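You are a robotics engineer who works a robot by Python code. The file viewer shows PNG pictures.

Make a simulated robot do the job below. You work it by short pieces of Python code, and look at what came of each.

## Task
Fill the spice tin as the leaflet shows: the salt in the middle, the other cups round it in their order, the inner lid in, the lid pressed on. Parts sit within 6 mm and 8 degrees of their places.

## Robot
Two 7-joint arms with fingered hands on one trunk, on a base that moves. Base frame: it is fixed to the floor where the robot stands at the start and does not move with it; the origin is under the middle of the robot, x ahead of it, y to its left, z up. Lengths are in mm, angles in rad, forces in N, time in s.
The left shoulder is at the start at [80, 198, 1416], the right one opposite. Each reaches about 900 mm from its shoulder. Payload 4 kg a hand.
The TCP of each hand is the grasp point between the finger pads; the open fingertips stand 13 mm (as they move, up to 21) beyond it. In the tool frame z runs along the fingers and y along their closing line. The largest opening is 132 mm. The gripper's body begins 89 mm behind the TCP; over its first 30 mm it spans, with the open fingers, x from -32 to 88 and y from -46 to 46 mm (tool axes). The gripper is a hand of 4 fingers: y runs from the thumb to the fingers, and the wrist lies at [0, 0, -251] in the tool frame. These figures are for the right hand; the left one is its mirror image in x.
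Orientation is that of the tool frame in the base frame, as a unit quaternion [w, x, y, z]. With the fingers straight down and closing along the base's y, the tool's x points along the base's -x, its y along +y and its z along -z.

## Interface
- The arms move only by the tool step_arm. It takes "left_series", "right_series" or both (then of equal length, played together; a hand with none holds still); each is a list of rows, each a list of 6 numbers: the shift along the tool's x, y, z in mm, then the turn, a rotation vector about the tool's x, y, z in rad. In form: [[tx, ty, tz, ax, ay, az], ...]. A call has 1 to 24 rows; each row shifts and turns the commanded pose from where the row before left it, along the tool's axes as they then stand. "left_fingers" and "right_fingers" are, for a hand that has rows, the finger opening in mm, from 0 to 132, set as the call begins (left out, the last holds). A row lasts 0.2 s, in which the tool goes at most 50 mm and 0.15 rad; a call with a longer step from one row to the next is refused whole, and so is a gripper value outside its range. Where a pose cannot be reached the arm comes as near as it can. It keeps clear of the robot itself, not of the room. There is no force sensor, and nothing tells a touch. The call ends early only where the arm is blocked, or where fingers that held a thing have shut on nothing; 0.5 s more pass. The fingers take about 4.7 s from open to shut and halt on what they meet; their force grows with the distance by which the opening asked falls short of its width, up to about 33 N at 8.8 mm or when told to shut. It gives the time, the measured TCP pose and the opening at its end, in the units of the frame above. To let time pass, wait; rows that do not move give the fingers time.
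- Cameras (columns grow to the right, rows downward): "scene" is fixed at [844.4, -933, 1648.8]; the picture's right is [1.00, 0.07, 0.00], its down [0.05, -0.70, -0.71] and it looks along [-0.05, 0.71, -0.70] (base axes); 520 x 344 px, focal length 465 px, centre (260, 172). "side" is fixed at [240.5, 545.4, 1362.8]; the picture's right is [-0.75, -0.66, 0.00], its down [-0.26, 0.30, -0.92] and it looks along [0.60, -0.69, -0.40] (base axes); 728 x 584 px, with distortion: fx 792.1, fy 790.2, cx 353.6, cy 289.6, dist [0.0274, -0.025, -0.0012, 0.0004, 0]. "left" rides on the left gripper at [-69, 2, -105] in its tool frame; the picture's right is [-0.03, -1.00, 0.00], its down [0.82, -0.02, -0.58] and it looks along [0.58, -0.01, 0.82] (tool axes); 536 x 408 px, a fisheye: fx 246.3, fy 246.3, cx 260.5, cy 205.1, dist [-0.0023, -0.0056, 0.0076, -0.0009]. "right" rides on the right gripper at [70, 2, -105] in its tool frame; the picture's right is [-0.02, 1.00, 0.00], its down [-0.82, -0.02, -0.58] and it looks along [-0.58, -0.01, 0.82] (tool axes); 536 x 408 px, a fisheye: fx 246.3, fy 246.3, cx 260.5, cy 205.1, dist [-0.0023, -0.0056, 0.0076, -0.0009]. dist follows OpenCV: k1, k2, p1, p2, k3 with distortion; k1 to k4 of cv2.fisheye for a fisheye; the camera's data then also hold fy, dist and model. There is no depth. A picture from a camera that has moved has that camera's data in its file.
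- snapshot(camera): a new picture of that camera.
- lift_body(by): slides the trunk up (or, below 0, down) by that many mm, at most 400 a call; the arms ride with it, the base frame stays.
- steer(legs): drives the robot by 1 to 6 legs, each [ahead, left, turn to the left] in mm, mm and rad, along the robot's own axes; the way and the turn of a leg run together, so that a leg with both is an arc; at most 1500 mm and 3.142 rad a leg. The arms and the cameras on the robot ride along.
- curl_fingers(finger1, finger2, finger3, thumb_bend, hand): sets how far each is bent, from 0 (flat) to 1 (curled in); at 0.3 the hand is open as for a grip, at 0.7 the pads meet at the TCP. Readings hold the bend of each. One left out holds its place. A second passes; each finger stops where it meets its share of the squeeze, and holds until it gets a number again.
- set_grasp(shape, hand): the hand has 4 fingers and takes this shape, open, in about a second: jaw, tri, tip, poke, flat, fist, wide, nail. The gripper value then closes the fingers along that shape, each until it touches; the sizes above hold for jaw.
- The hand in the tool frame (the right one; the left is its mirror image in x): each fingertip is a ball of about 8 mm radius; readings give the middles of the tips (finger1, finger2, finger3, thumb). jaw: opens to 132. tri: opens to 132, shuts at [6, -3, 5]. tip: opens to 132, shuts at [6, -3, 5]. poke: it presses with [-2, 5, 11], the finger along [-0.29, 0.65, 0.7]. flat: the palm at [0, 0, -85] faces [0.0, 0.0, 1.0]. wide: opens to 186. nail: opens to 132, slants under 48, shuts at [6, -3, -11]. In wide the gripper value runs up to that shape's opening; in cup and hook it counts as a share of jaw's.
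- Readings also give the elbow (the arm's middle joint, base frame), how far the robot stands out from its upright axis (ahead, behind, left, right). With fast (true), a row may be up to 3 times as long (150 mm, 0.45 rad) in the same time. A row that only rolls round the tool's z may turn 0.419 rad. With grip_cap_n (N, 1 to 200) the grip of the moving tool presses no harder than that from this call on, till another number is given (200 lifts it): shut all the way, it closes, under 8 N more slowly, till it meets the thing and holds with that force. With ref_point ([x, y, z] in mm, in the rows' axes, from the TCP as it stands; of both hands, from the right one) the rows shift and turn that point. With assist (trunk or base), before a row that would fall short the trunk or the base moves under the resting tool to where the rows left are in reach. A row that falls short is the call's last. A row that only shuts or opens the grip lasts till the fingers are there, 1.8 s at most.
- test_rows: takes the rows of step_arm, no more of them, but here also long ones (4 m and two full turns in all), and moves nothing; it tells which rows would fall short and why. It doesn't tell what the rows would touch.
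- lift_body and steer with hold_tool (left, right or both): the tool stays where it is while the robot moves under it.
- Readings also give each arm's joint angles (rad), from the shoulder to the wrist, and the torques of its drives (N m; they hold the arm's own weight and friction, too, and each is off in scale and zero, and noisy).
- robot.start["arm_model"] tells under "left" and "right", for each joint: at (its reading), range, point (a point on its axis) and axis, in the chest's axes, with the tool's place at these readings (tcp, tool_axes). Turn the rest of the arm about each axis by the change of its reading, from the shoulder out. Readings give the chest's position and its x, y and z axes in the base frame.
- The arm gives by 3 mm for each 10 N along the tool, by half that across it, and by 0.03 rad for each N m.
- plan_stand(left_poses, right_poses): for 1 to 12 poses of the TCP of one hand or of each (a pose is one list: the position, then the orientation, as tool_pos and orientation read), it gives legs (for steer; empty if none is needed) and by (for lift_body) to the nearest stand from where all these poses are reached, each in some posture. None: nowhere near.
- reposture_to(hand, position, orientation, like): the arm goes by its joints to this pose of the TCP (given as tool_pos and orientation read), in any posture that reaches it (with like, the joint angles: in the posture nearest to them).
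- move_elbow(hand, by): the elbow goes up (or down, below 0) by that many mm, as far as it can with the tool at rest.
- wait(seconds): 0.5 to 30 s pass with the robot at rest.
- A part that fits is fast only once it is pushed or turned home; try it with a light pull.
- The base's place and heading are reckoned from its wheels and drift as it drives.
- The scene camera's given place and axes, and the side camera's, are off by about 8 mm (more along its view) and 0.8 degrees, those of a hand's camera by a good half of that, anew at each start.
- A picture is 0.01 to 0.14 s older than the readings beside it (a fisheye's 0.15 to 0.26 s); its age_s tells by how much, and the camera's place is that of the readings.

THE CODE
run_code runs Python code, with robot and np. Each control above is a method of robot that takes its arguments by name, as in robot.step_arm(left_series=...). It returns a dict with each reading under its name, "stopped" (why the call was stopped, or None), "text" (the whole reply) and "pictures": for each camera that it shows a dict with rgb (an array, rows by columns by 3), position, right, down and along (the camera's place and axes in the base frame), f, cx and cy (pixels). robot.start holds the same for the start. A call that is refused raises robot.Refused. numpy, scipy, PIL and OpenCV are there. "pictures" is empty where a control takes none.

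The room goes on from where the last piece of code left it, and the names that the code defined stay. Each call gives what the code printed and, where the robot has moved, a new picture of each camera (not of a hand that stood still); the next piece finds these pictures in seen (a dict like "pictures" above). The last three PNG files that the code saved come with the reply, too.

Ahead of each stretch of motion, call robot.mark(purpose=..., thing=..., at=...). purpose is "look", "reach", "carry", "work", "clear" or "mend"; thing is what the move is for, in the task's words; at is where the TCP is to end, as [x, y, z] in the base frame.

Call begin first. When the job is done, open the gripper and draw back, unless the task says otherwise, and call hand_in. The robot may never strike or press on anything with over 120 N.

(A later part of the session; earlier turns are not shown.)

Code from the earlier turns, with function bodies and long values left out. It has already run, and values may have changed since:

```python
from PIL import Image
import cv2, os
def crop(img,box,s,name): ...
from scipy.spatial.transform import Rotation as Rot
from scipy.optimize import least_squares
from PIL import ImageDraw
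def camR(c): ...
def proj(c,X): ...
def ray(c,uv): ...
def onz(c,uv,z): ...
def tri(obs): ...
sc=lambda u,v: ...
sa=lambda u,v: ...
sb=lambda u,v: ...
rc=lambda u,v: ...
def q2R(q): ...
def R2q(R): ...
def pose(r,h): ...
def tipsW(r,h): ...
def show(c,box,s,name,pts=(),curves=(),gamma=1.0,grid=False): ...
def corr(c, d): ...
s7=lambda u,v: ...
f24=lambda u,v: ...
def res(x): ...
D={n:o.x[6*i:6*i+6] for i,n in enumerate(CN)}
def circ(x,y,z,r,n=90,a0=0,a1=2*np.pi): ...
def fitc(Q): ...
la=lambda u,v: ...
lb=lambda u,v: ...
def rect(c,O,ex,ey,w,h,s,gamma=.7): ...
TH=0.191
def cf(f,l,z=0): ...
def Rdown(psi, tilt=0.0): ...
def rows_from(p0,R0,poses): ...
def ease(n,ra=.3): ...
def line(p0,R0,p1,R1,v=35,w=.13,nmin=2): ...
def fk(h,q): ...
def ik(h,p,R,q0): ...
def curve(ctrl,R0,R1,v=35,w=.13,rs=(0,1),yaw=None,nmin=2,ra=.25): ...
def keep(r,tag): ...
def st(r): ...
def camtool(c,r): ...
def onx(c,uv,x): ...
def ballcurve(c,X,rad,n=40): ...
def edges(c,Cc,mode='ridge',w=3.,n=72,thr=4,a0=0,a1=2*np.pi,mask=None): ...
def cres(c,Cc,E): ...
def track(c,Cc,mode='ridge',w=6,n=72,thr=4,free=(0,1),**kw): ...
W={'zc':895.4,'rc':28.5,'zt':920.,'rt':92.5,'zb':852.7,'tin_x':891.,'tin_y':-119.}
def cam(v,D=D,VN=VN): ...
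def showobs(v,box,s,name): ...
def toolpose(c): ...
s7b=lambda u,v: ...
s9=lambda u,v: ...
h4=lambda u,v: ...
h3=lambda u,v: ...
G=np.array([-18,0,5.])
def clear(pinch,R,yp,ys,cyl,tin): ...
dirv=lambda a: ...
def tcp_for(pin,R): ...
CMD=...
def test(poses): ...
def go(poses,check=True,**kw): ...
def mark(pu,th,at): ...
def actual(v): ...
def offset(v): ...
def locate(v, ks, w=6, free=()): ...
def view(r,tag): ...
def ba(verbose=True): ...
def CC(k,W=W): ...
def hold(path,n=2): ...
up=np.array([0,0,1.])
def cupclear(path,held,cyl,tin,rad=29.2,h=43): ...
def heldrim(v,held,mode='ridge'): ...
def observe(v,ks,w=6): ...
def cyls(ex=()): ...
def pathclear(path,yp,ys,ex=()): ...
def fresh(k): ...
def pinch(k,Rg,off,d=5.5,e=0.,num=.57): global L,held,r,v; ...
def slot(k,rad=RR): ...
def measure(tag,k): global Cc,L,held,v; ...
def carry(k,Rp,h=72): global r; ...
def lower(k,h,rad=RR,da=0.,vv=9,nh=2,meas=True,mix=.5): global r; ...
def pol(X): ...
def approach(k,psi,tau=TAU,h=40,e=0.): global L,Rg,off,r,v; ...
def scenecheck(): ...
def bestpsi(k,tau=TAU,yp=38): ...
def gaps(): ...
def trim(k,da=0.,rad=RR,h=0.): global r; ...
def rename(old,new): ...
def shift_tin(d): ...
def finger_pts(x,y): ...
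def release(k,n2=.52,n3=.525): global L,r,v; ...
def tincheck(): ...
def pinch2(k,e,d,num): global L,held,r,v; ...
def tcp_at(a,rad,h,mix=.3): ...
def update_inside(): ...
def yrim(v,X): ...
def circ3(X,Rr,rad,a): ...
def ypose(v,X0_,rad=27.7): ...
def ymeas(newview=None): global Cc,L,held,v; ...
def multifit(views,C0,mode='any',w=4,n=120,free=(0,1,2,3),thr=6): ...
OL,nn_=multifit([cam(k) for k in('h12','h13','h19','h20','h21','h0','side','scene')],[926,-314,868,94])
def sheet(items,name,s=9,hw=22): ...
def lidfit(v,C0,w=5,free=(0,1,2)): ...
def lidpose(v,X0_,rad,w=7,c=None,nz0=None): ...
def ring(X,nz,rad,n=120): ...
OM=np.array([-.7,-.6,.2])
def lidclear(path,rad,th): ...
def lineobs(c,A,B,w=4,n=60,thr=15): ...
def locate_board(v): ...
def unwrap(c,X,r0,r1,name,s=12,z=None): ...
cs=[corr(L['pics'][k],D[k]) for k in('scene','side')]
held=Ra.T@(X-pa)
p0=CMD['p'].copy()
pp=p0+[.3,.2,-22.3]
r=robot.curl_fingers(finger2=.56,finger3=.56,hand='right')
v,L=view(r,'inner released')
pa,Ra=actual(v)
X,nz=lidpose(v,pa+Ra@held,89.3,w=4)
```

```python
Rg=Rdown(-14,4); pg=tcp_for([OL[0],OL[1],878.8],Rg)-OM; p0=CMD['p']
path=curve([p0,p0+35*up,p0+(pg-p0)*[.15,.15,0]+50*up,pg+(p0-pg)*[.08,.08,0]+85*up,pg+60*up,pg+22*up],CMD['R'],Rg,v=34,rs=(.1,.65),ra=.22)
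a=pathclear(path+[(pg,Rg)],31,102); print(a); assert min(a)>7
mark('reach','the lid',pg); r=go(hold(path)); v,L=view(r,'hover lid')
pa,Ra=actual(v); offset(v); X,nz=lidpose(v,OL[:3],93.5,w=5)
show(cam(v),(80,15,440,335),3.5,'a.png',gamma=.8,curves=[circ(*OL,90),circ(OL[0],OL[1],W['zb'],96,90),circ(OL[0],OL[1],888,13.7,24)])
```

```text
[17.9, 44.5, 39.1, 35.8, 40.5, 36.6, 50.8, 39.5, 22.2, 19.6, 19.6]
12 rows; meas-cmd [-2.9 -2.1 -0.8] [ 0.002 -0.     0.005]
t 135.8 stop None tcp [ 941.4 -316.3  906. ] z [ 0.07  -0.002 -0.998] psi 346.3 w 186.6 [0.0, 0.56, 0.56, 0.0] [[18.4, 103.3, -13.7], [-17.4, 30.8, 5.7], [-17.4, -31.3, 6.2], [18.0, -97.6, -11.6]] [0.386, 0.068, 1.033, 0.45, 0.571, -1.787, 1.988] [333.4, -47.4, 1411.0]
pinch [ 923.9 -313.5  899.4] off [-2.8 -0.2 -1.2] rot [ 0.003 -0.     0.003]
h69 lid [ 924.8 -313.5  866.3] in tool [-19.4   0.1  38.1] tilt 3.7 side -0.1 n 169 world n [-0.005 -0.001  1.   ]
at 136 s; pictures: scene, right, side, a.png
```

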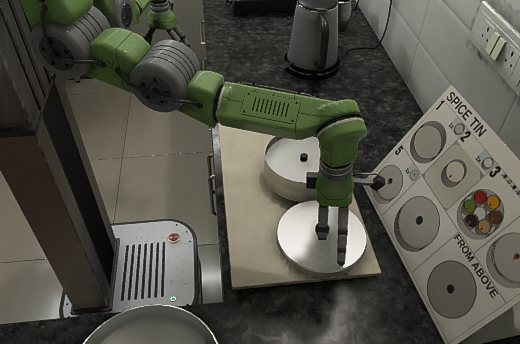

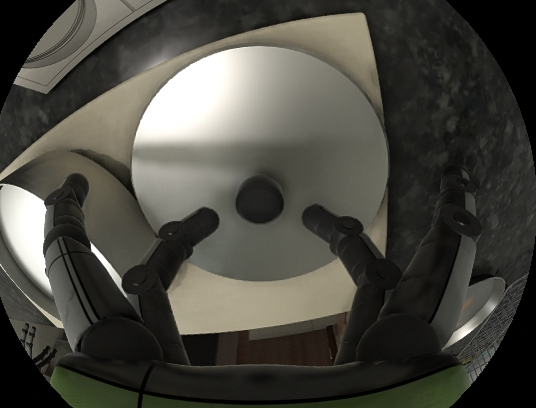

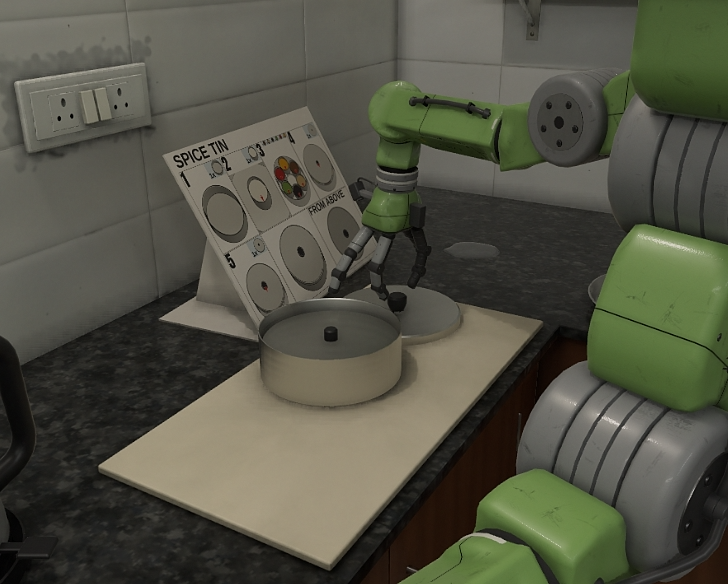

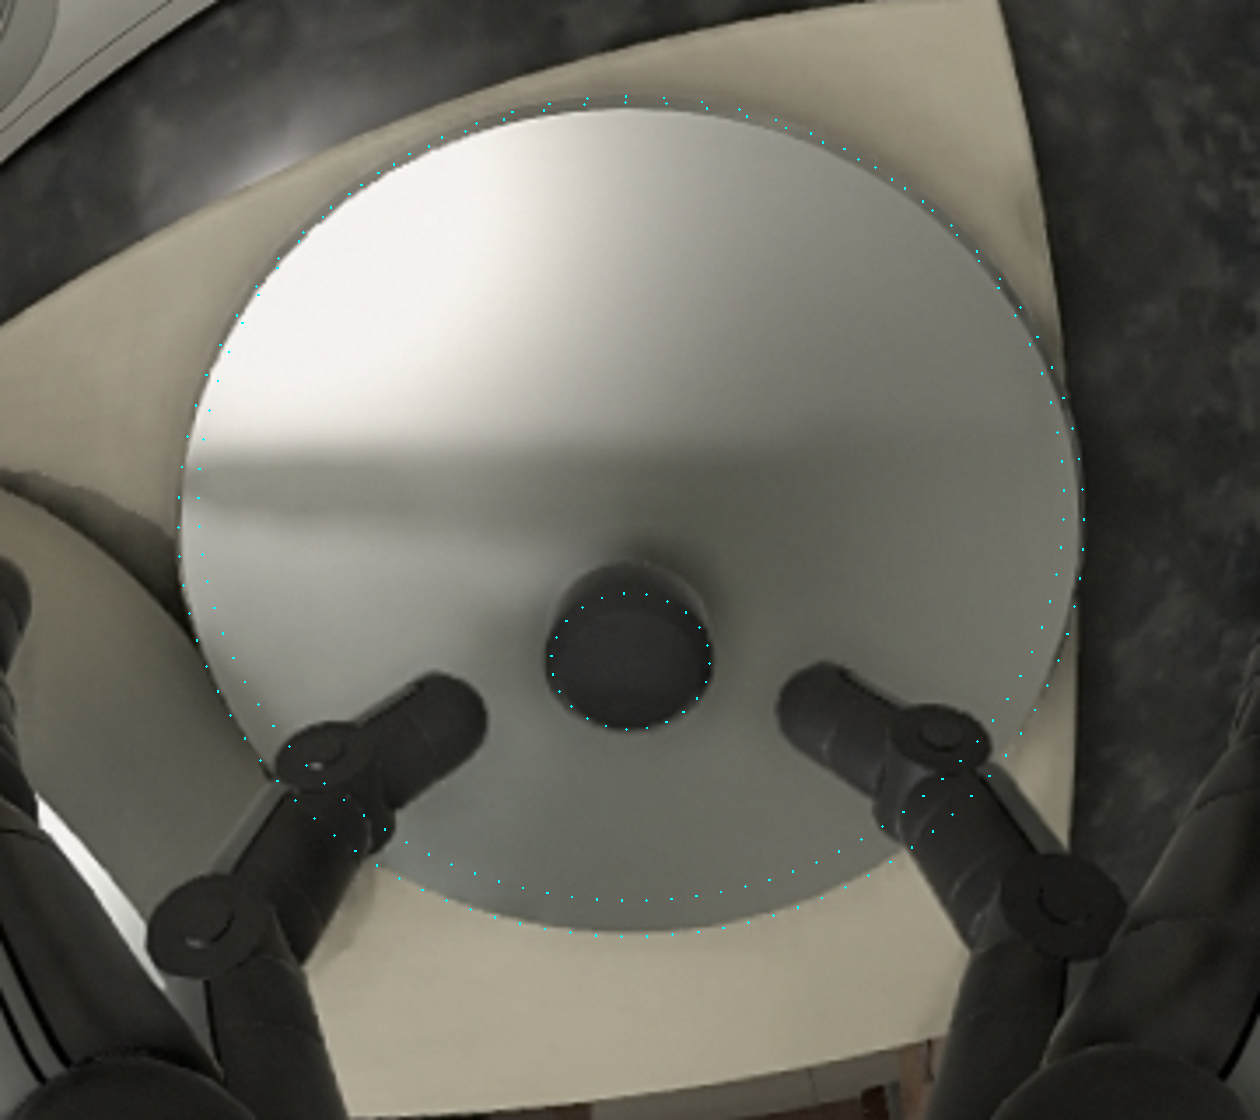

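```python
RO=92.8; X,nz=lidpose(v,OL[:3],RO,w=5)
pg=CMD['p']+(X+10.5*up-(pa+Ra@G))*[.6,.6,1]-.4*up; mark('reach','the lid',pg)
r=go(hold(curve([CMD['p'],pg+8*up,pg],CMD['R'],CMD['R'],v=10))); v,L=view(r,'at lid')
pa,Ra=actual(v); X,nz=lidpose(v,OL[:3],RO,w=5); g=pa+Ra@G-X; print('e',g@dirv(-14),'lat',g@dirv(76),'h',g[2])
show(cam(v),(160,150,370,300),5,'a.png',gamma=.6,curves=[circ(X[0],X[1],X[2]+20,13.9,24)])
assert abs(g@dirv(-14))<1.5 and 8.3<g[2]<13
r=robot.curl_fingers(finger2=.66,finger3=.66,hand='right'); st(r)
v,L=view(r,'lid pinched'); show(cam(v),(160,150,370,300),5,'b.png',gamma=.6)
```

```text
h69 lid [ 925.4 -313.5  867.4] in tool [-18.8   0.1  37.1] tilt 3.7 side -0.1 n 170 world n [-0.005 -0.001  1.   ]
5 rows; meas-cmd [-1.7 -2.3 -1.8] [ 0.002 -0.002  0.005]
t 136.9 stop None tcp [ 943.5 -316.5  883.1] z [ 0.072 -0.002 -0.997] psi 346.3 w 186.6 [0.0, 0.56, 0.56, 0.0] [[18.4, 103.3, -13.7], [-17.4, 30.8, 5.7], [-17.4, -31.3, 6.2], [18.0, -97.6, -11.6]] [0.384, 0.105, 0.96, 0.436, 0.538, -1.716, 1.957] [333.6, -47.5, 1411.0]
h70 lid [ 925.6 -313.4  868.7] in tool [-19.6  -0.1  14.9] tilt 3.9 side -0.1 n 170 world n [-0.003  0.001  1.   ]
e 0.9282108485071741 lat -0.0748815683181429 h 10.030446211041635
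t 137.9 stop None tcp [ 942.9 -315.4  884.8] z [ 0.072 -0.002 -0.997] psi 346.3 w 186.6 [0.0, 0.62, 0.62, 0.0] [[18.4, 103.3, -13.7], [-18.1, 19.9, 6.8], [-18.0, -19.5, 6.8], [18.0, -97.6, -11.6]] [0.384, 0.103, 0.962, 0.436, 0.539, -1.717, 1.957] [333.2, -47.2, 1411.0]
at 138 s; pictures: scene, right, side, a.png, b.png
```

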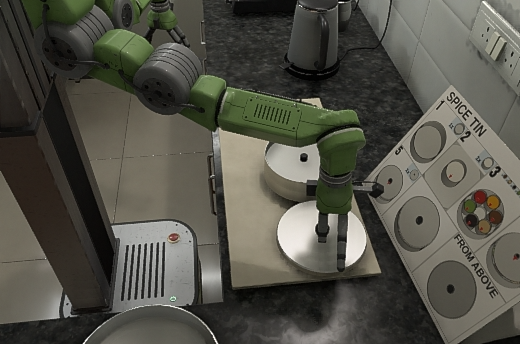

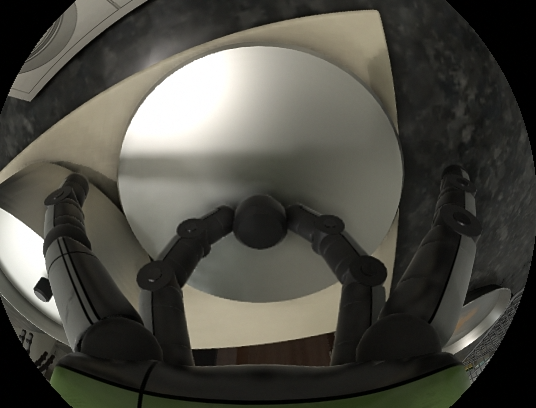

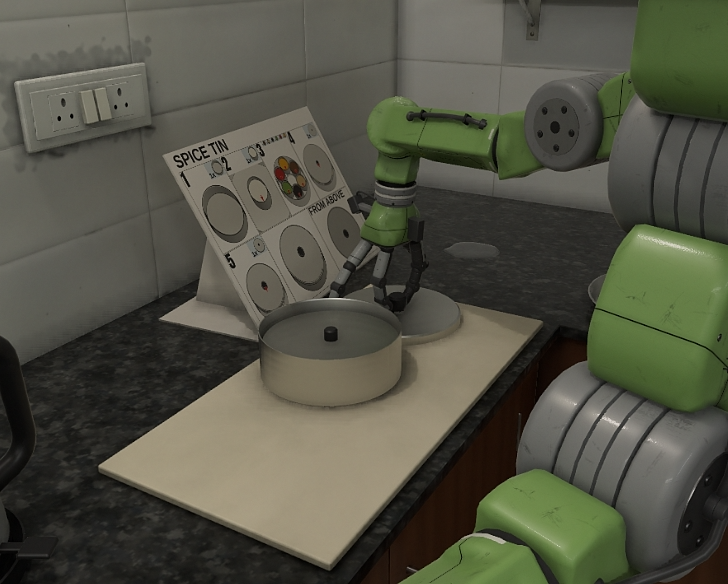

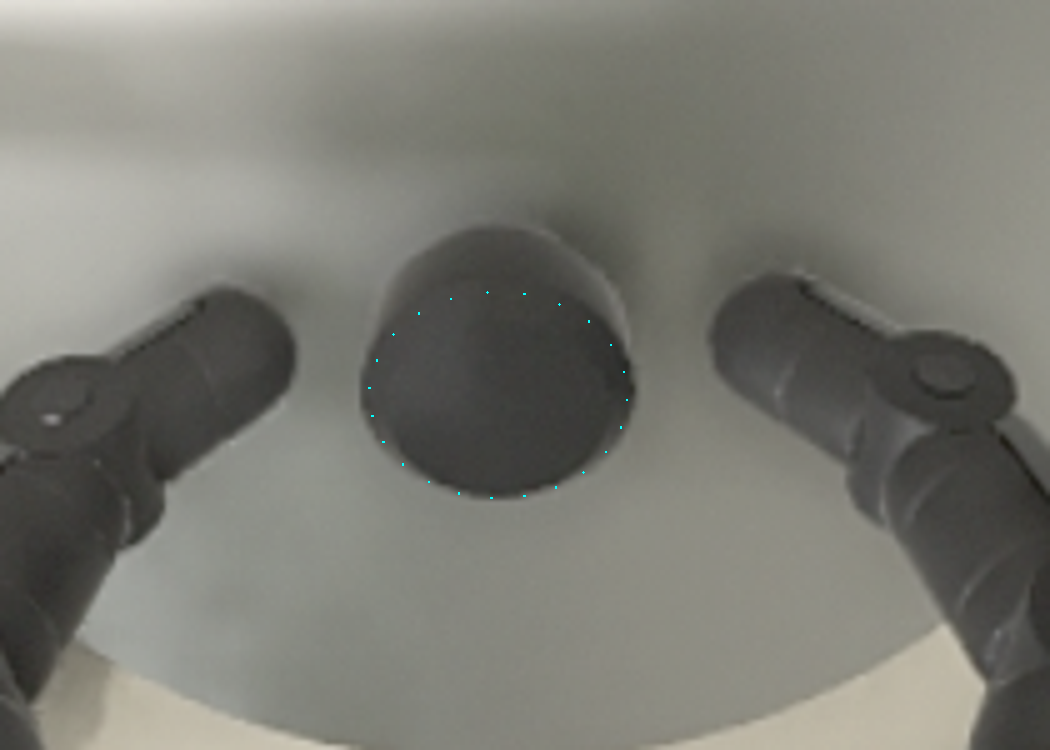

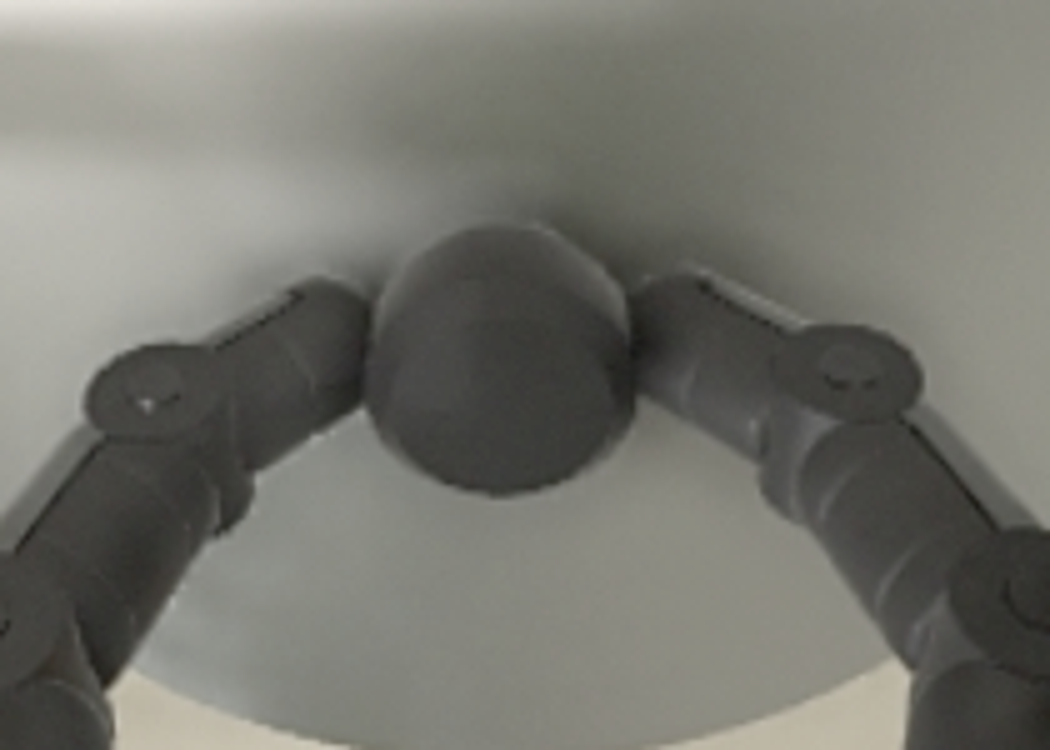

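```python
import inspect
pa,Ra=actual(v); held=Ra.T@(X-pa); print(held)
T=np.r_[884.1,-125.0,W['zt']]
mark('carry','the lid',T+[0,0,3]-CMD['R']@held)
r=robot.wait(seconds=0.5); st(r)
p0=CMD['p'].copy(); R0=CMD['R']
path=[(p0+[0.1,-0.3,3],R0),(p0+[0.3,-1.2,10],R0),(p0+[0.6,-2.5,22],R0),(p0+[0.8,-3.5,34],R0),(p0+[0.8,-3.5,40],R0)]
r=go(hold(path,2)); v,L=view(r,'olid_up'); offset(v)
pa,Ra=actual(v); Xn,nz=lidpose(v,pa+Ra@held,RO,7)
```

```text
[-19.383  -0.511  15.824]
t 138.4 stop None tcp [ 942.8 -315.4  884.8] z [ 0.07  -0.002 -0.998] psi 346.3 w 186.6 [0.0, 0.62, 0.62, 0.0] [[18.4, 103.3, -13.7], [-18.1, 19.9, 6.8], [-18.0, -19.5, 6.8], [18.0, -97.6, -11.6]] [0.384, 0.105, 0.962, 0.435, 0.539, -1.719, 1.958] [333.2, -47.2, 1411.0]
7 rows; meas-cmd [-0.6 -0.9 -0.1] [ 0.002 -0.002  0.005]
t 140.0 stop None tcp [ 945.4 -318.6  924.8] z [ 0.072 -0.002 -0.997] psi 346.3 w 186.6 [0.0, 0.62, 0.62, 0.0] [[18.4, 103.3, -13.7], [-18.1, 19.9, 6.8], [-17.8, -20.3, 8.1], [18.0, -97.6, -11.6]] [0.389, 0.073, 1.077, 0.435, 0.592, -1.831, 2.005] [333.9, -47.6, 1411.0]
pinch [ 927.6 -316.2  918.1] off [-0.8  0.6 -0.6] rot [ 0.002 -0.001  0.005]
h72 lid [ 926.9 -316.9  906.6] in tool [-19.5   0.8  16.5] tilt 3.7 side -0.1 n 159 world n [-0.006 -0.     1.   ]
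at 140 s; pictures: scene, right, side
```

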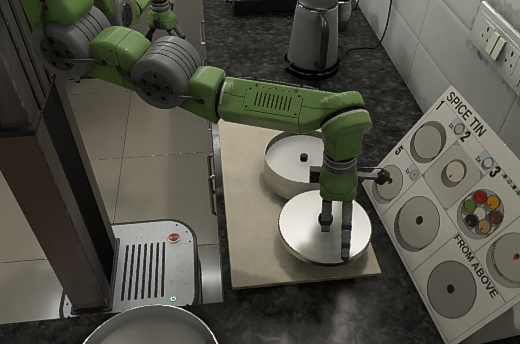

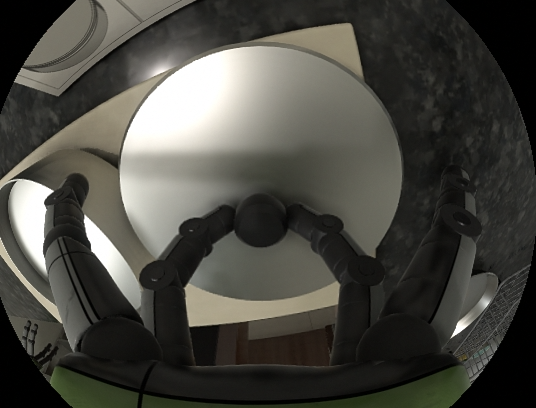

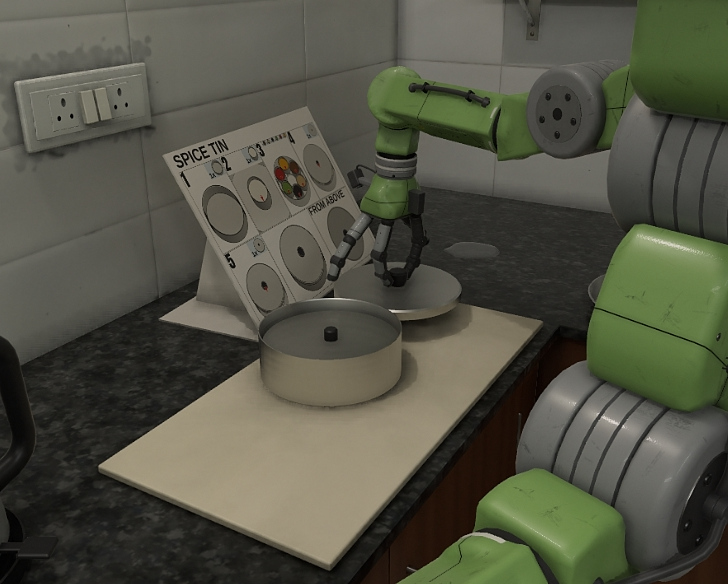

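```python
cs=[corr(L['pics'][k],D[k]) for k in ('scene','side')]
print(multifit(cs,np.r_[Xn,93.1],w=4,free=(0,1,2)))
print(multifit(cs+[cam(v)],np.r_[Xn,93.1],w=4,free=(0,1,2)))
print(locate(v,['tin'])); tincheck()
held=Ra.T@(Xn-pa)
Rl=Rot.from_rotvec(np.cross(nz,[0,0,1])*0.7).as_matrix()@CMD['R']
pT=T+[0,0,15.5+10]-Rl@held-OM
p0=CMD['p']
path=curve([p0,p0+[0,0,62],(p0+pT)/2*[1,1,0]+[0,0,pT[2]+22],pT+[0,0,22],pT],CMD['R'],Rl,v=30)
print(len(path),lidclear(path,96,15.5),test(path))
print([ (p+R@held).round(0) for p,R in path])
show(cs[1],(245,230,480,410),4,'a.png',curves=[circ(np.r_[Xn,93.1])])
```

```text
(array([ 928.72, -318.48,  906.38,   93.1 ]), [90, 67])
(array([ 926.87, -316.88,  906.06,   93.1 ]), [41, 35, 106])
h72 tin [-1.1  0.3  1.7] n55
VN [ 0.579 -1.184  0.163  0.003  0.001  0.001] rms 0.13
None
scene tin [-0.   1.7] 70
side tin [-0.4  1.6] 89
11 [7.8, 4.6, 22.8, 32.6, 32.4, 32.0, 31.8, 31.7, 28.4, 17.2, 9.8] every row is in reach
[array([ 928., -317.,  915.]), array([ 927., -314.,  935.]), array([ 924., -301.,  958.]), array([ 919., -276.,  968.]), array([ 913., -249.,  968.]), array([ 907., -222.,  967.]), array([ 901., -195.,  967.]), array([ 895., -168.,  967.]), array([ 889., -142.,  964.]), array([ 885., -126.,  953.]), array([ 885., -124.,  945.])]
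Traceback (most recent call last):
  File "code89", line 12, in <module>
    show(cs[1],(245,230,480,410),4,'a.png',curves=[circ(np.r_[Xn,93.1])])
                                                   ~~~~^^^^^^^^^^^^^^^^
TypeError: circ() missing 3 required positional arguments: 'y', 'z', and 'r'
at 140 s; pictures: scene, side
```

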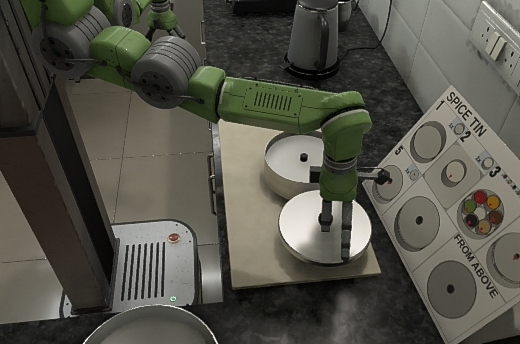

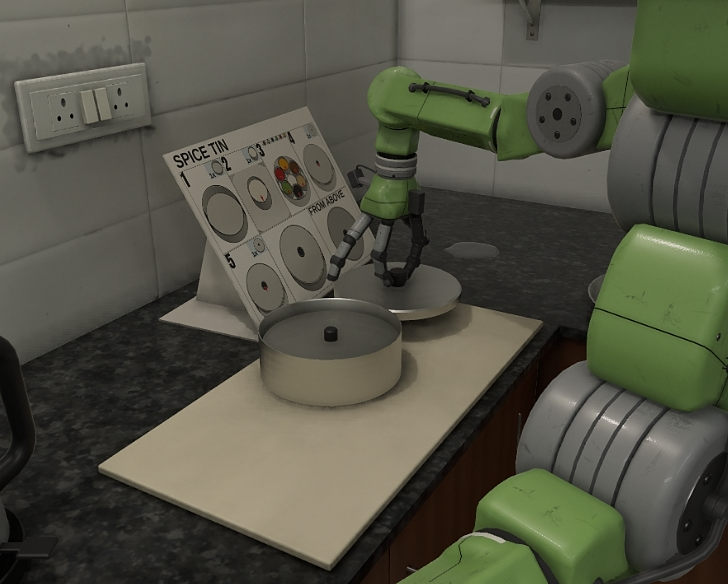

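```python
cs_tin=cs
Tf,_n=multifit(cs,CC('tin'),w=3,n=240,free=(0,1,2)); print('tin fixed',Tf,_n)
Tf2,_n=multifit(cs,CC('tin'),w=3,n=240,free=(0,1)); print('tin fixed z',Tf2,_n)
T=np.r_[883.9,-124.3,W['zt']]
pT=T+[0,0,15.5+10]-Rl@held-OM
path=curve([p0,p0+[0,0,30],p0+[0,2,62],(p0+pT)/2*[1,1,0]+[0,0,pT[2]+22],pT+[0,0,20],pT],CMD['R'],Rl,v=28)
print(len(path),lidclear(path,96,15.5))
assert min(lidclear(path,96,15.5))>6.5
r=go(hold(path,2)); v,L=view(r,'olid_over'); offset(v)
pa,Ra=actual(v); Xn,nz=lidpose(v,pa+Ra@held,RO,7)
cs=[corr(L['pics'][k],D[k]) for k in ('scene','side')]
Lf,_n=multifit(cs,np.r_[Xn,93.1],w=3,n=240,free=(0,1,2)); print(Lf,_n)
show(cs[1],(235,240,425,410),6,'a.png',curves=[circ(*Lf),circ(*Tf)],gamma=.7)
show(cs[0],(255,100,355,210),9,'b.png',curves=[circ(*Lf),circ(*Tf)],gamma=.8)
```

```text
tin fixed [ 885.22 -126.43  918.98   92.25] [113, 186]
tin fixed z [ 884.29 -125.63  919.81   92.25] [97, 183]
12 [7.9, 7.7, 22.7, 31.9, 32.8, 32.2, 31.7, 31.1, 30.5, 26.5, 16.3, 9.8]
14 rows; meas-cmd [0.9 0.3 0.2] [ 0.002 -0.001  0.003]
t 142.9 stop None tcp [ 903.9 -123.6  963. ] z [ 0.066 -0.002 -0.998] psi 346.2 w 186.6 [0.0, 0.62, 0.62, 0.0] [[18.4, 103.3, -13.7], [-18.1, 19.9, 6.8], [-17.8, -20.3, 8.1], [18.0, -97.6, -11.6]] [-0.035, -0.175, 1.395, 0.454, 0.625, -1.965, 2.496] [332.8, -46.4, 1409.0]
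pinch [ 884.3 -121.1  958.1] off [-1.1  1.8  1.4] rot [ 0.001 -0.002  0.004]
h73 lid [ 883.5 -121.9  946.8] in tool [-19.5   0.8  16.2] tilt 3.7 side -0.4 n 130 world n [-0.003  0.006  1.   ]
[ 886.05 -122.37  944.95   93.1 ] [199, 149]
at 143 s; pictures: scene, right, side, a.png, b.png
```

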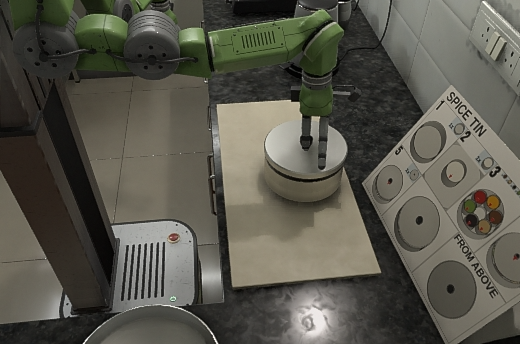

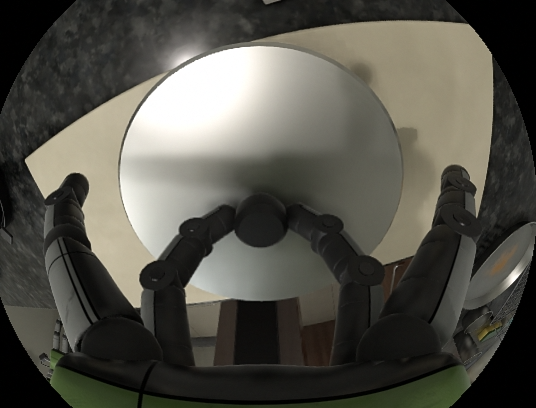

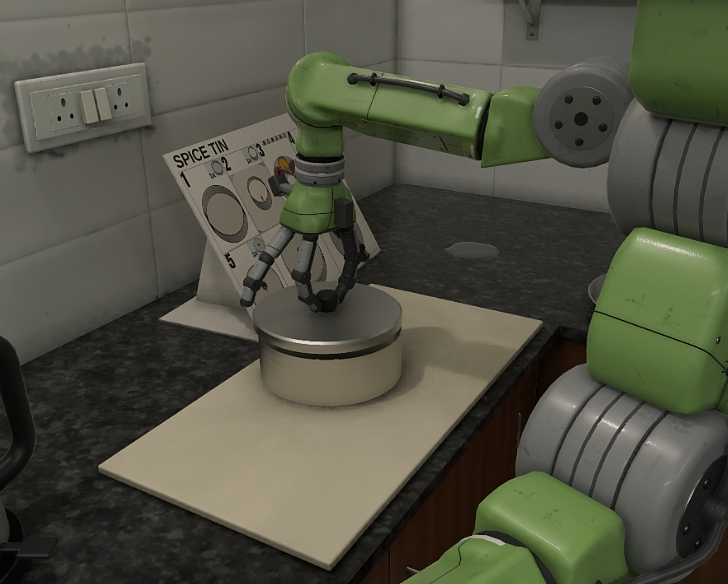

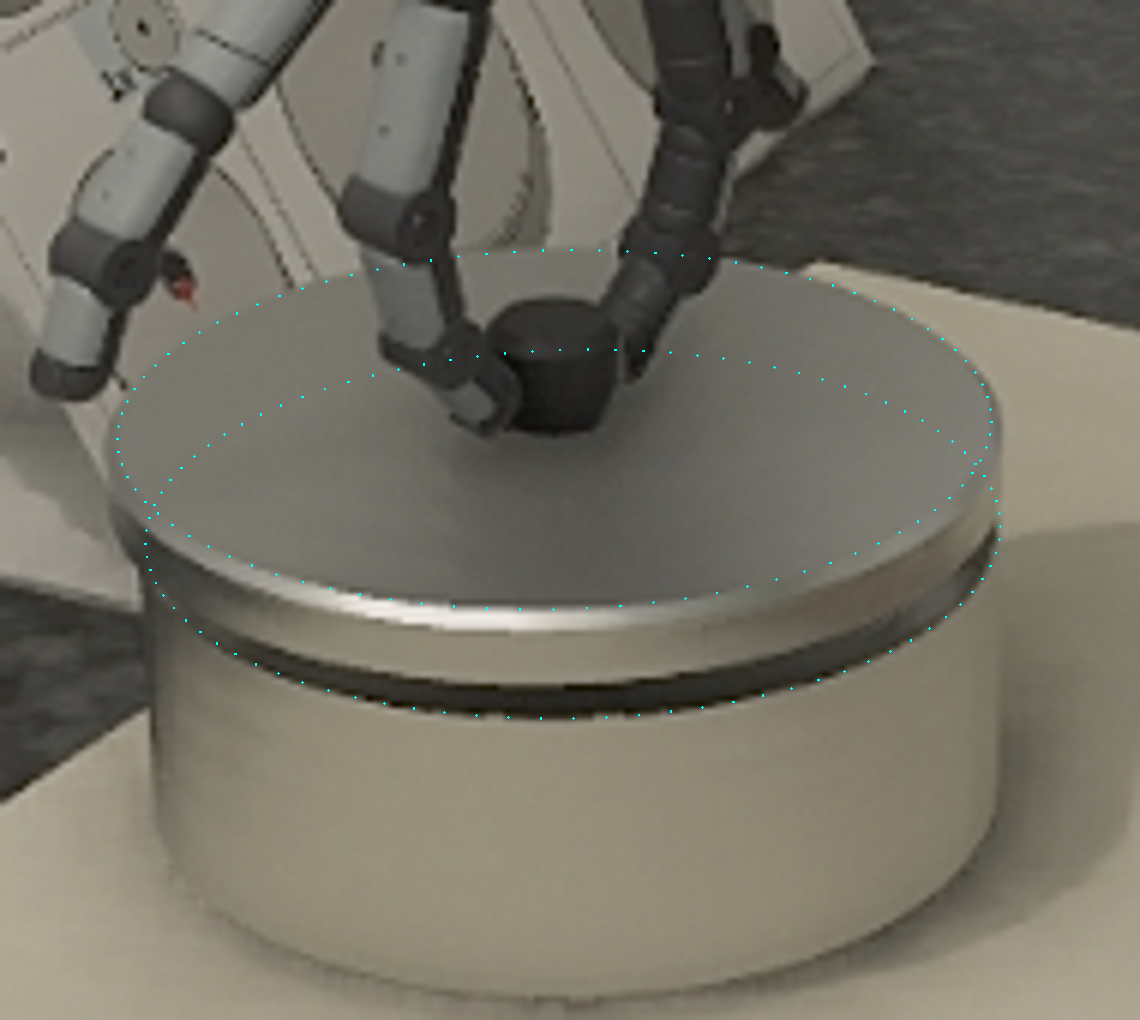

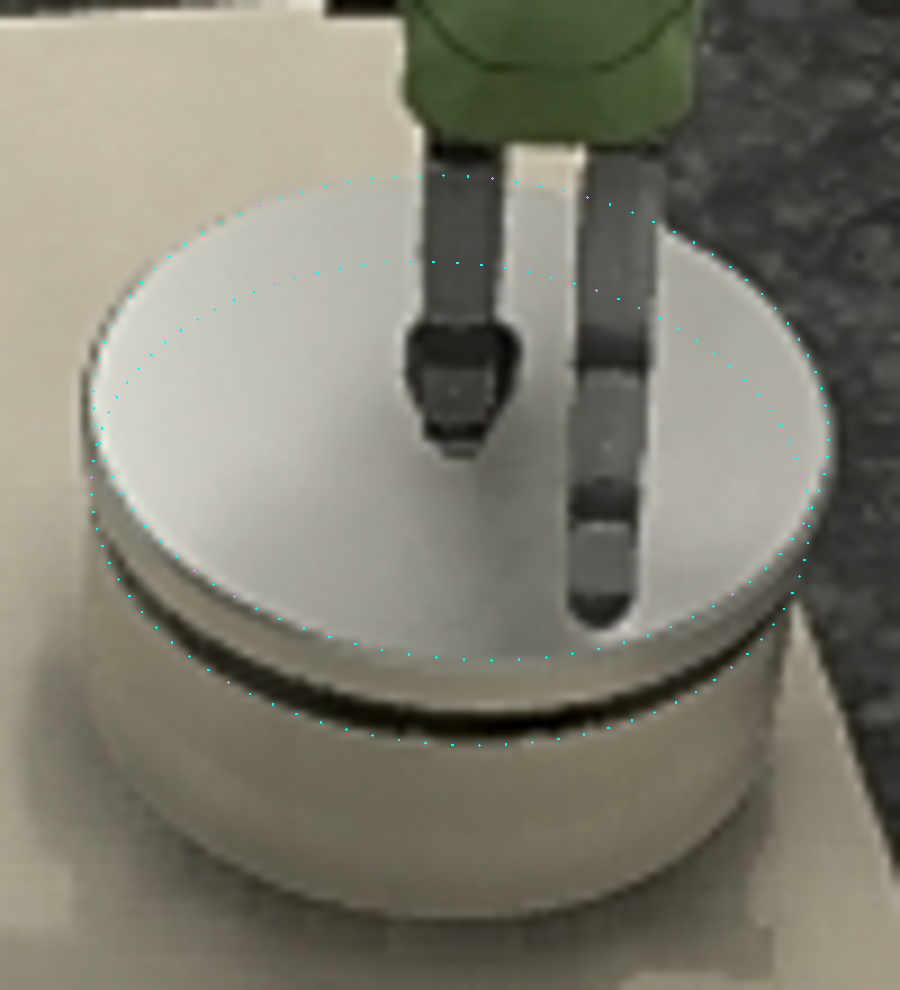

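```python
from scipy.ndimage import map_coordinates, gaussian_filter1d
def sil(c,C,zs,rad,span=7):
    out=[]; profs=[]
    d=np.asarray(C[:2])-c['position'][:2]; Dn=np.linalg.norm(d); d=d/Dn; l=np.array([d[1],-d[0]])
    img=np.asarray(c['rgb']).astype(float)
    for sg in(-1,1):
        sn=rad/Dn; n=sg*l*np.sqrt(1-sn*sn)-d*sn
        rr=np.arange(rad-span,rad+span,.1); P=0
        for z in zs:
            u=proj(c,np.c_[C[0]+rr*n[0],C[1]+rr*n[1],np.full(len(rr),z)])
            P=P+np.stack([map_coordinates(img[...,k],[u[:,1]-.5,u[:,0]-.5],order=3) for k in range(3)],1)
        P/=len(zs); g=np.linalg.norm(gaussian_filter1d(P,3,axis=0,order=1),axis=1)*10
        pk=[(round(rr[i],1),round(g[i],1)) for i in range(1,len(g)-1) if g[i]>g[i-1] and g[i]>=g[i+1] and g[i]>.25*g.max()]
        out.append(pk)
    return l.round(2),out
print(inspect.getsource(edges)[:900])
for c,nm in zip(cs,('scene','side')):
    for nm2,zs,rad in(('lid',np.arange(933,942,1.),95.5),('tin',np.arange(870,900,1.),92.9),('tin hi',np.arange(895,912,1.),92.9)):
        l,o=sil(c,T,zs,rad); print(nm,nm2,l,[[(float(a),float(b)) for a,b in q] for q in o])
for c,nm in zip(cs_tin,('scene','side')):
    for nm2,zs,rad in(('tin',np.arange(870,900,1.),92.9),('tin hi',np.arange(895,915,1.),92.9)):
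        l,o=sil(c,T,zs,rad); print('before',nm,nm2,l,[[(float(a),float(b)) for a,b in q] for q in o])
```

```text
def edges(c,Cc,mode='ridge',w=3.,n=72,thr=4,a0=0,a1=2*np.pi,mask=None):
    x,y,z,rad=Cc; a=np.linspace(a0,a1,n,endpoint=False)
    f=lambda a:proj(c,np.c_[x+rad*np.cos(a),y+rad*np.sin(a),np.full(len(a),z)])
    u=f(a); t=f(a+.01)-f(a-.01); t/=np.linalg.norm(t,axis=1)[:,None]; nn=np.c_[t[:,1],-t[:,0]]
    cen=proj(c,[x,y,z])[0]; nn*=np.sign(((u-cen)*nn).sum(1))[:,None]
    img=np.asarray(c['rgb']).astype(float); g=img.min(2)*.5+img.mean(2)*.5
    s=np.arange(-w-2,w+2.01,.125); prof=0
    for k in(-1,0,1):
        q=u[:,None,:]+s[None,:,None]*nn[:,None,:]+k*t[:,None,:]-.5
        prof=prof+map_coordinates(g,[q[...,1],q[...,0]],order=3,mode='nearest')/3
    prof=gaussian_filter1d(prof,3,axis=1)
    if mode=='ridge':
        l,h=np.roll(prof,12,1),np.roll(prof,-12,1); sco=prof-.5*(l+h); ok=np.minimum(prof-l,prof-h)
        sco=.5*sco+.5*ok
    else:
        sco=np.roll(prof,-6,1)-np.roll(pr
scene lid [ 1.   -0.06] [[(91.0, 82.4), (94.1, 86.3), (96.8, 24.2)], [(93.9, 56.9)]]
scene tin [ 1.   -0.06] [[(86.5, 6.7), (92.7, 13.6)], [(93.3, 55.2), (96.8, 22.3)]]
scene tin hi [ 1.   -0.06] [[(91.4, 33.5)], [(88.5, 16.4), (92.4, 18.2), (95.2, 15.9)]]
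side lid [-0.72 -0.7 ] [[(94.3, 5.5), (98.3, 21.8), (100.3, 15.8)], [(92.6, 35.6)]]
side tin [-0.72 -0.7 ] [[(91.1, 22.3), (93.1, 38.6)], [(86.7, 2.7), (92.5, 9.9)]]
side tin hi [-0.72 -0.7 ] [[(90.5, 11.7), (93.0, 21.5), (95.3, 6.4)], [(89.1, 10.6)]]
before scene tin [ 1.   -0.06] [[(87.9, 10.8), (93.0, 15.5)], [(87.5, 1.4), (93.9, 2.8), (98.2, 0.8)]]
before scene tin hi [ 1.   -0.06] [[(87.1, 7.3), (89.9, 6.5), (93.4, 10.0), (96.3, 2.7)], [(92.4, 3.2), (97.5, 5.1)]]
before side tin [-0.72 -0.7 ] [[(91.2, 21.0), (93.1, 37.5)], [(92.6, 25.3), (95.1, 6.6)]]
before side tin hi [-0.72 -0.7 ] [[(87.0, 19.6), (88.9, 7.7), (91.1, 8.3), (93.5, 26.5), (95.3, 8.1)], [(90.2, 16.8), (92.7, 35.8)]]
at 143 s; pictures: none, as the robot has not moved
```

```python
def arc_edges(c,C,sign,half=75,w=2.2,n=100):
    x,y,z,rad=C; a0=np.arctan2(c['position'][1]-y,c['position'][0]-x); a=a0+np.radians(np.linspace(-half,half,n))
    f=lambda a:proj(c,np.c_[x+rad*np.cos(a),y+rad*np.sin(a),np.full(len(a),z)])
    u=f(a); t=f(a+.01)-f(a-.01); t/=np.linalg.norm(t,axis=1)[:,None]; nn=np.c_[t[:,1],-t[:,0]]
    cen=proj(c,[x,y,z])[0]; nn*=np.sign(((u-cen)*nn).sum(1))[:,None]
    g=np.asarray(c['rgb']).astype(float).mean(2); s=np.arange(-w,w+.01,.05); prof=0
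    for k in(-1,0,1):
        q=u[:,None,:]+s[None,:,None]*nn[:,None,:]+k*t[:,None,:]-.5
        prof=prof+map_coordinates(g,[q[...,1],q[...,0]],order=3)/3
    gr=sign*gaussian_filter1d(prof,4,axis=1,order=1); i=gr.argmax(1)
    return u+s[i][:,None]*nn
def fitarc(cs,C,sign,free,half=72):
    C=np.array(C,float)
    for w in(2.2,1.4,1.2):
        U=[arc_edges(c,C,sign,half,w) for c in cs]
        def f(x):
            c_=C.copy(); c_[free]=x; o=[]
            for c,u in zip(cs,U):
                d=ray(c,u); t=(c_[2]-c['position'][2])/d[:,2]; P=c['position']+d*t[:,None]
                o.append(np.linalg.norm(P[:,:2]-c_[:2],axis=1)-c_[3])
            return np.concatenate(o)
        o=least_squares(f,C[free],loss='cauchy',f_scale=.5); C[free]=o.x
    return C.round(2),round(float(np.median(abs(o.fun))),2)
for free in([0,1,2],[0,1,2,3]):
    A=fitarc(cs,[884.3,-122,931,95.45],-1,free); B=fitarc(cs,[884.2,-125,919.8,92.9],+1,free); print(A,B,A[0]-B[0])
for c in cs:
    A=fitarc([c],[884.3,-122,931,95.45],-1,[0,1]); B=fitarc([c],[884.2,-125,919.8,92.9],+1,[0,1]); print(A,B,A[0]-B[0])
for c,ct in zip(cs,cs_tin):
    A=multifit([c],[884,-122,946.3,93.1],w=3,n=240,free=(0,1,3)); B=multifit([ct],CC('tin'),w=3,n=240,free=(0,1,3)); print(A,B,A[0]-B[0])
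```

```text
(array([ 885.87, -122.37,  929.8 ,   95.45]), 0.21) (array([ 884.88, -125.1 ,  919.71,   92.9 ]), 0.2) [ 0.99  2.73 10.09  2.55]
(array([ 885.83, -122.6 ,  929.42,   94.96]), 0.2) (array([ 884.9 , -125.2 ,  919.5 ,   92.65]), 0.2) [0.93 2.6  9.92 2.31]
(array([ 885.85, -123.51,  931.  ,   95.45]), 0.22) (array([ 885.06, -125.14,  919.8 ,   92.9 ]), 0.21) [ 0.79  1.63 11.2   2.55]
(array([ 884.29, -120.79,  931.  ,   95.45]), 0.27) (array([ 884.6 , -125.09,  919.8 ,   92.9 ]), 0.16) [-0.31  4.3  11.2   2.55]
(array([ 885.9 , -124.17,  946.3 ,   92.8 ]), [199]) (array([ 885.3 , -127.54,  919.81,   92.28]), [115]) [ 0.6   3.37 26.49  0.52]
(array([ 884.23, -120.49,  946.3 ,   93.48]), [154]) (array([ 884.55, -125.23,  919.81,   92.73]), [189]) [-0.32  4.74 26.49  0.75]
at 143 s; pictures: none, as the robot has not moved
```

```python
held=Ra.T@(Xn-pa)
def lidmove(d,rv=(0,0,0),n=3):
    p0,R0=CMD['p'].copy(),CMD['R'].copy(); Y0=p0+R0@held; out=[]
    for e in np.linspace(0,1,n+1)[1:]:
        R=Rot.from_rotvec(np.array(rv)*e).as_matrix()@R0; out.append((Y0+np.array(d)*e-R@held,R))
    return out
def lidmeas():
    global pa,Ra,Xn,nz,cs,Lf,A,B
    offset(v); pa,Ra=actual(v); Xn,nz=lidpose(v,pa+Ra@held,RO,7)
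    cs=[corr(L['pics'][k],D[k]) for k in ('scene','side')]
    Lf,_n=multifit(cs,np.r_[Xn+[2,-.5,-1.5],93.1],w=2.5,n=240,free=(0,1,2)); print('top',Lf,_n)
    for c,nm in zip(cs,('scene','side')):
        for nm2,zs,rad in(('lid',np.arange(Lf[2]-12,Lf[2]-3,1.),95.5),('tin',np.arange(870,895,1.),92.9)):
            l,o=sil(c,T,zs,rad,5); print(nm,nm2,[[(float(a),float(b)) for a,b in q] for q in o])
    show(cs[1],(235,250,425,420),6,'a.png',gamma=.7); show(cs[0],(255,105,355,210),9,'b.png',gamma=.8)
r=go(hold(lidmove([-.7,-2.9,-7],np.cross(nz,[0,0,1])*.6,2),2)); v,L=view(r,'olid_over2'); lidmeas()
A=fitarc(cs,[Lf[0],Lf[1],Lf[2]-15.15,95.45],-1,[0,1,2]); B=fitarc(cs,[884.8,-125.1,919.8,92.9],+1,[0,1,2]); print(A,B,A[0]-B[0])
```

```text
4 rows; meas-cmd [-0.  -0.1  1.7] [-0.002 -0.002  0.003]
t 143.8 stop None tcp [ 902.3 -127.   957.5] z [ 0.066 -0.002 -0.998] psi 346.2 w 186.6 [0.0, 0.62, 0.62, 0.0] [[18.4, 103.3, -13.7], [-18.1, 19.9, 6.8], [-17.8, -20.3, 8.1], [18.0, -97.6, -11.6]] [-0.028, -0.182, 1.384, 0.461, 0.618, -1.948, 2.48] [332.6, -46.4, 1409.0]
pinch [ 884.9 -124.6  951.5] off [0.1 1.3 1.9] rot [-0.002 -0.002  0.002]
h74 lid [ 884.1 -125.2  940.2] in tool [-19.5   0.7  16.3] tilt 3.7 side -0.4 n 129 world n [-0.001  0.006  1.   ]
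top [ 885.27 -125.94  938.93   93.1 ] [195, 136]
scene lid [[(91.5, 109.6), (94.5, 52.9)], [(93.9, 46.4), (97.1, 38.0)]]
scene tin [[(92.9, 15.9)], [(93.5, 56.4), (97.1, 23.1)]]
side lid [[(92.4, 5.8), (94.8, 16.7), (97.0, 14.0)], [(95.4, 37.0)]]
side tin [[(91.2, 24.7), (93.1, 47.7)], [(92.4, 14.1), (95.2, 4.1)]]
(array([ 884.3 , -124.87,  924.48,   95.45]), 0.4) (array([ 885.4 , -126.37,  919.07,   92.9 ]), 0.4) [-1.1   1.5   5.41  2.55]
at 144 s; pictures: scene, right, side, a.png, b.png
```

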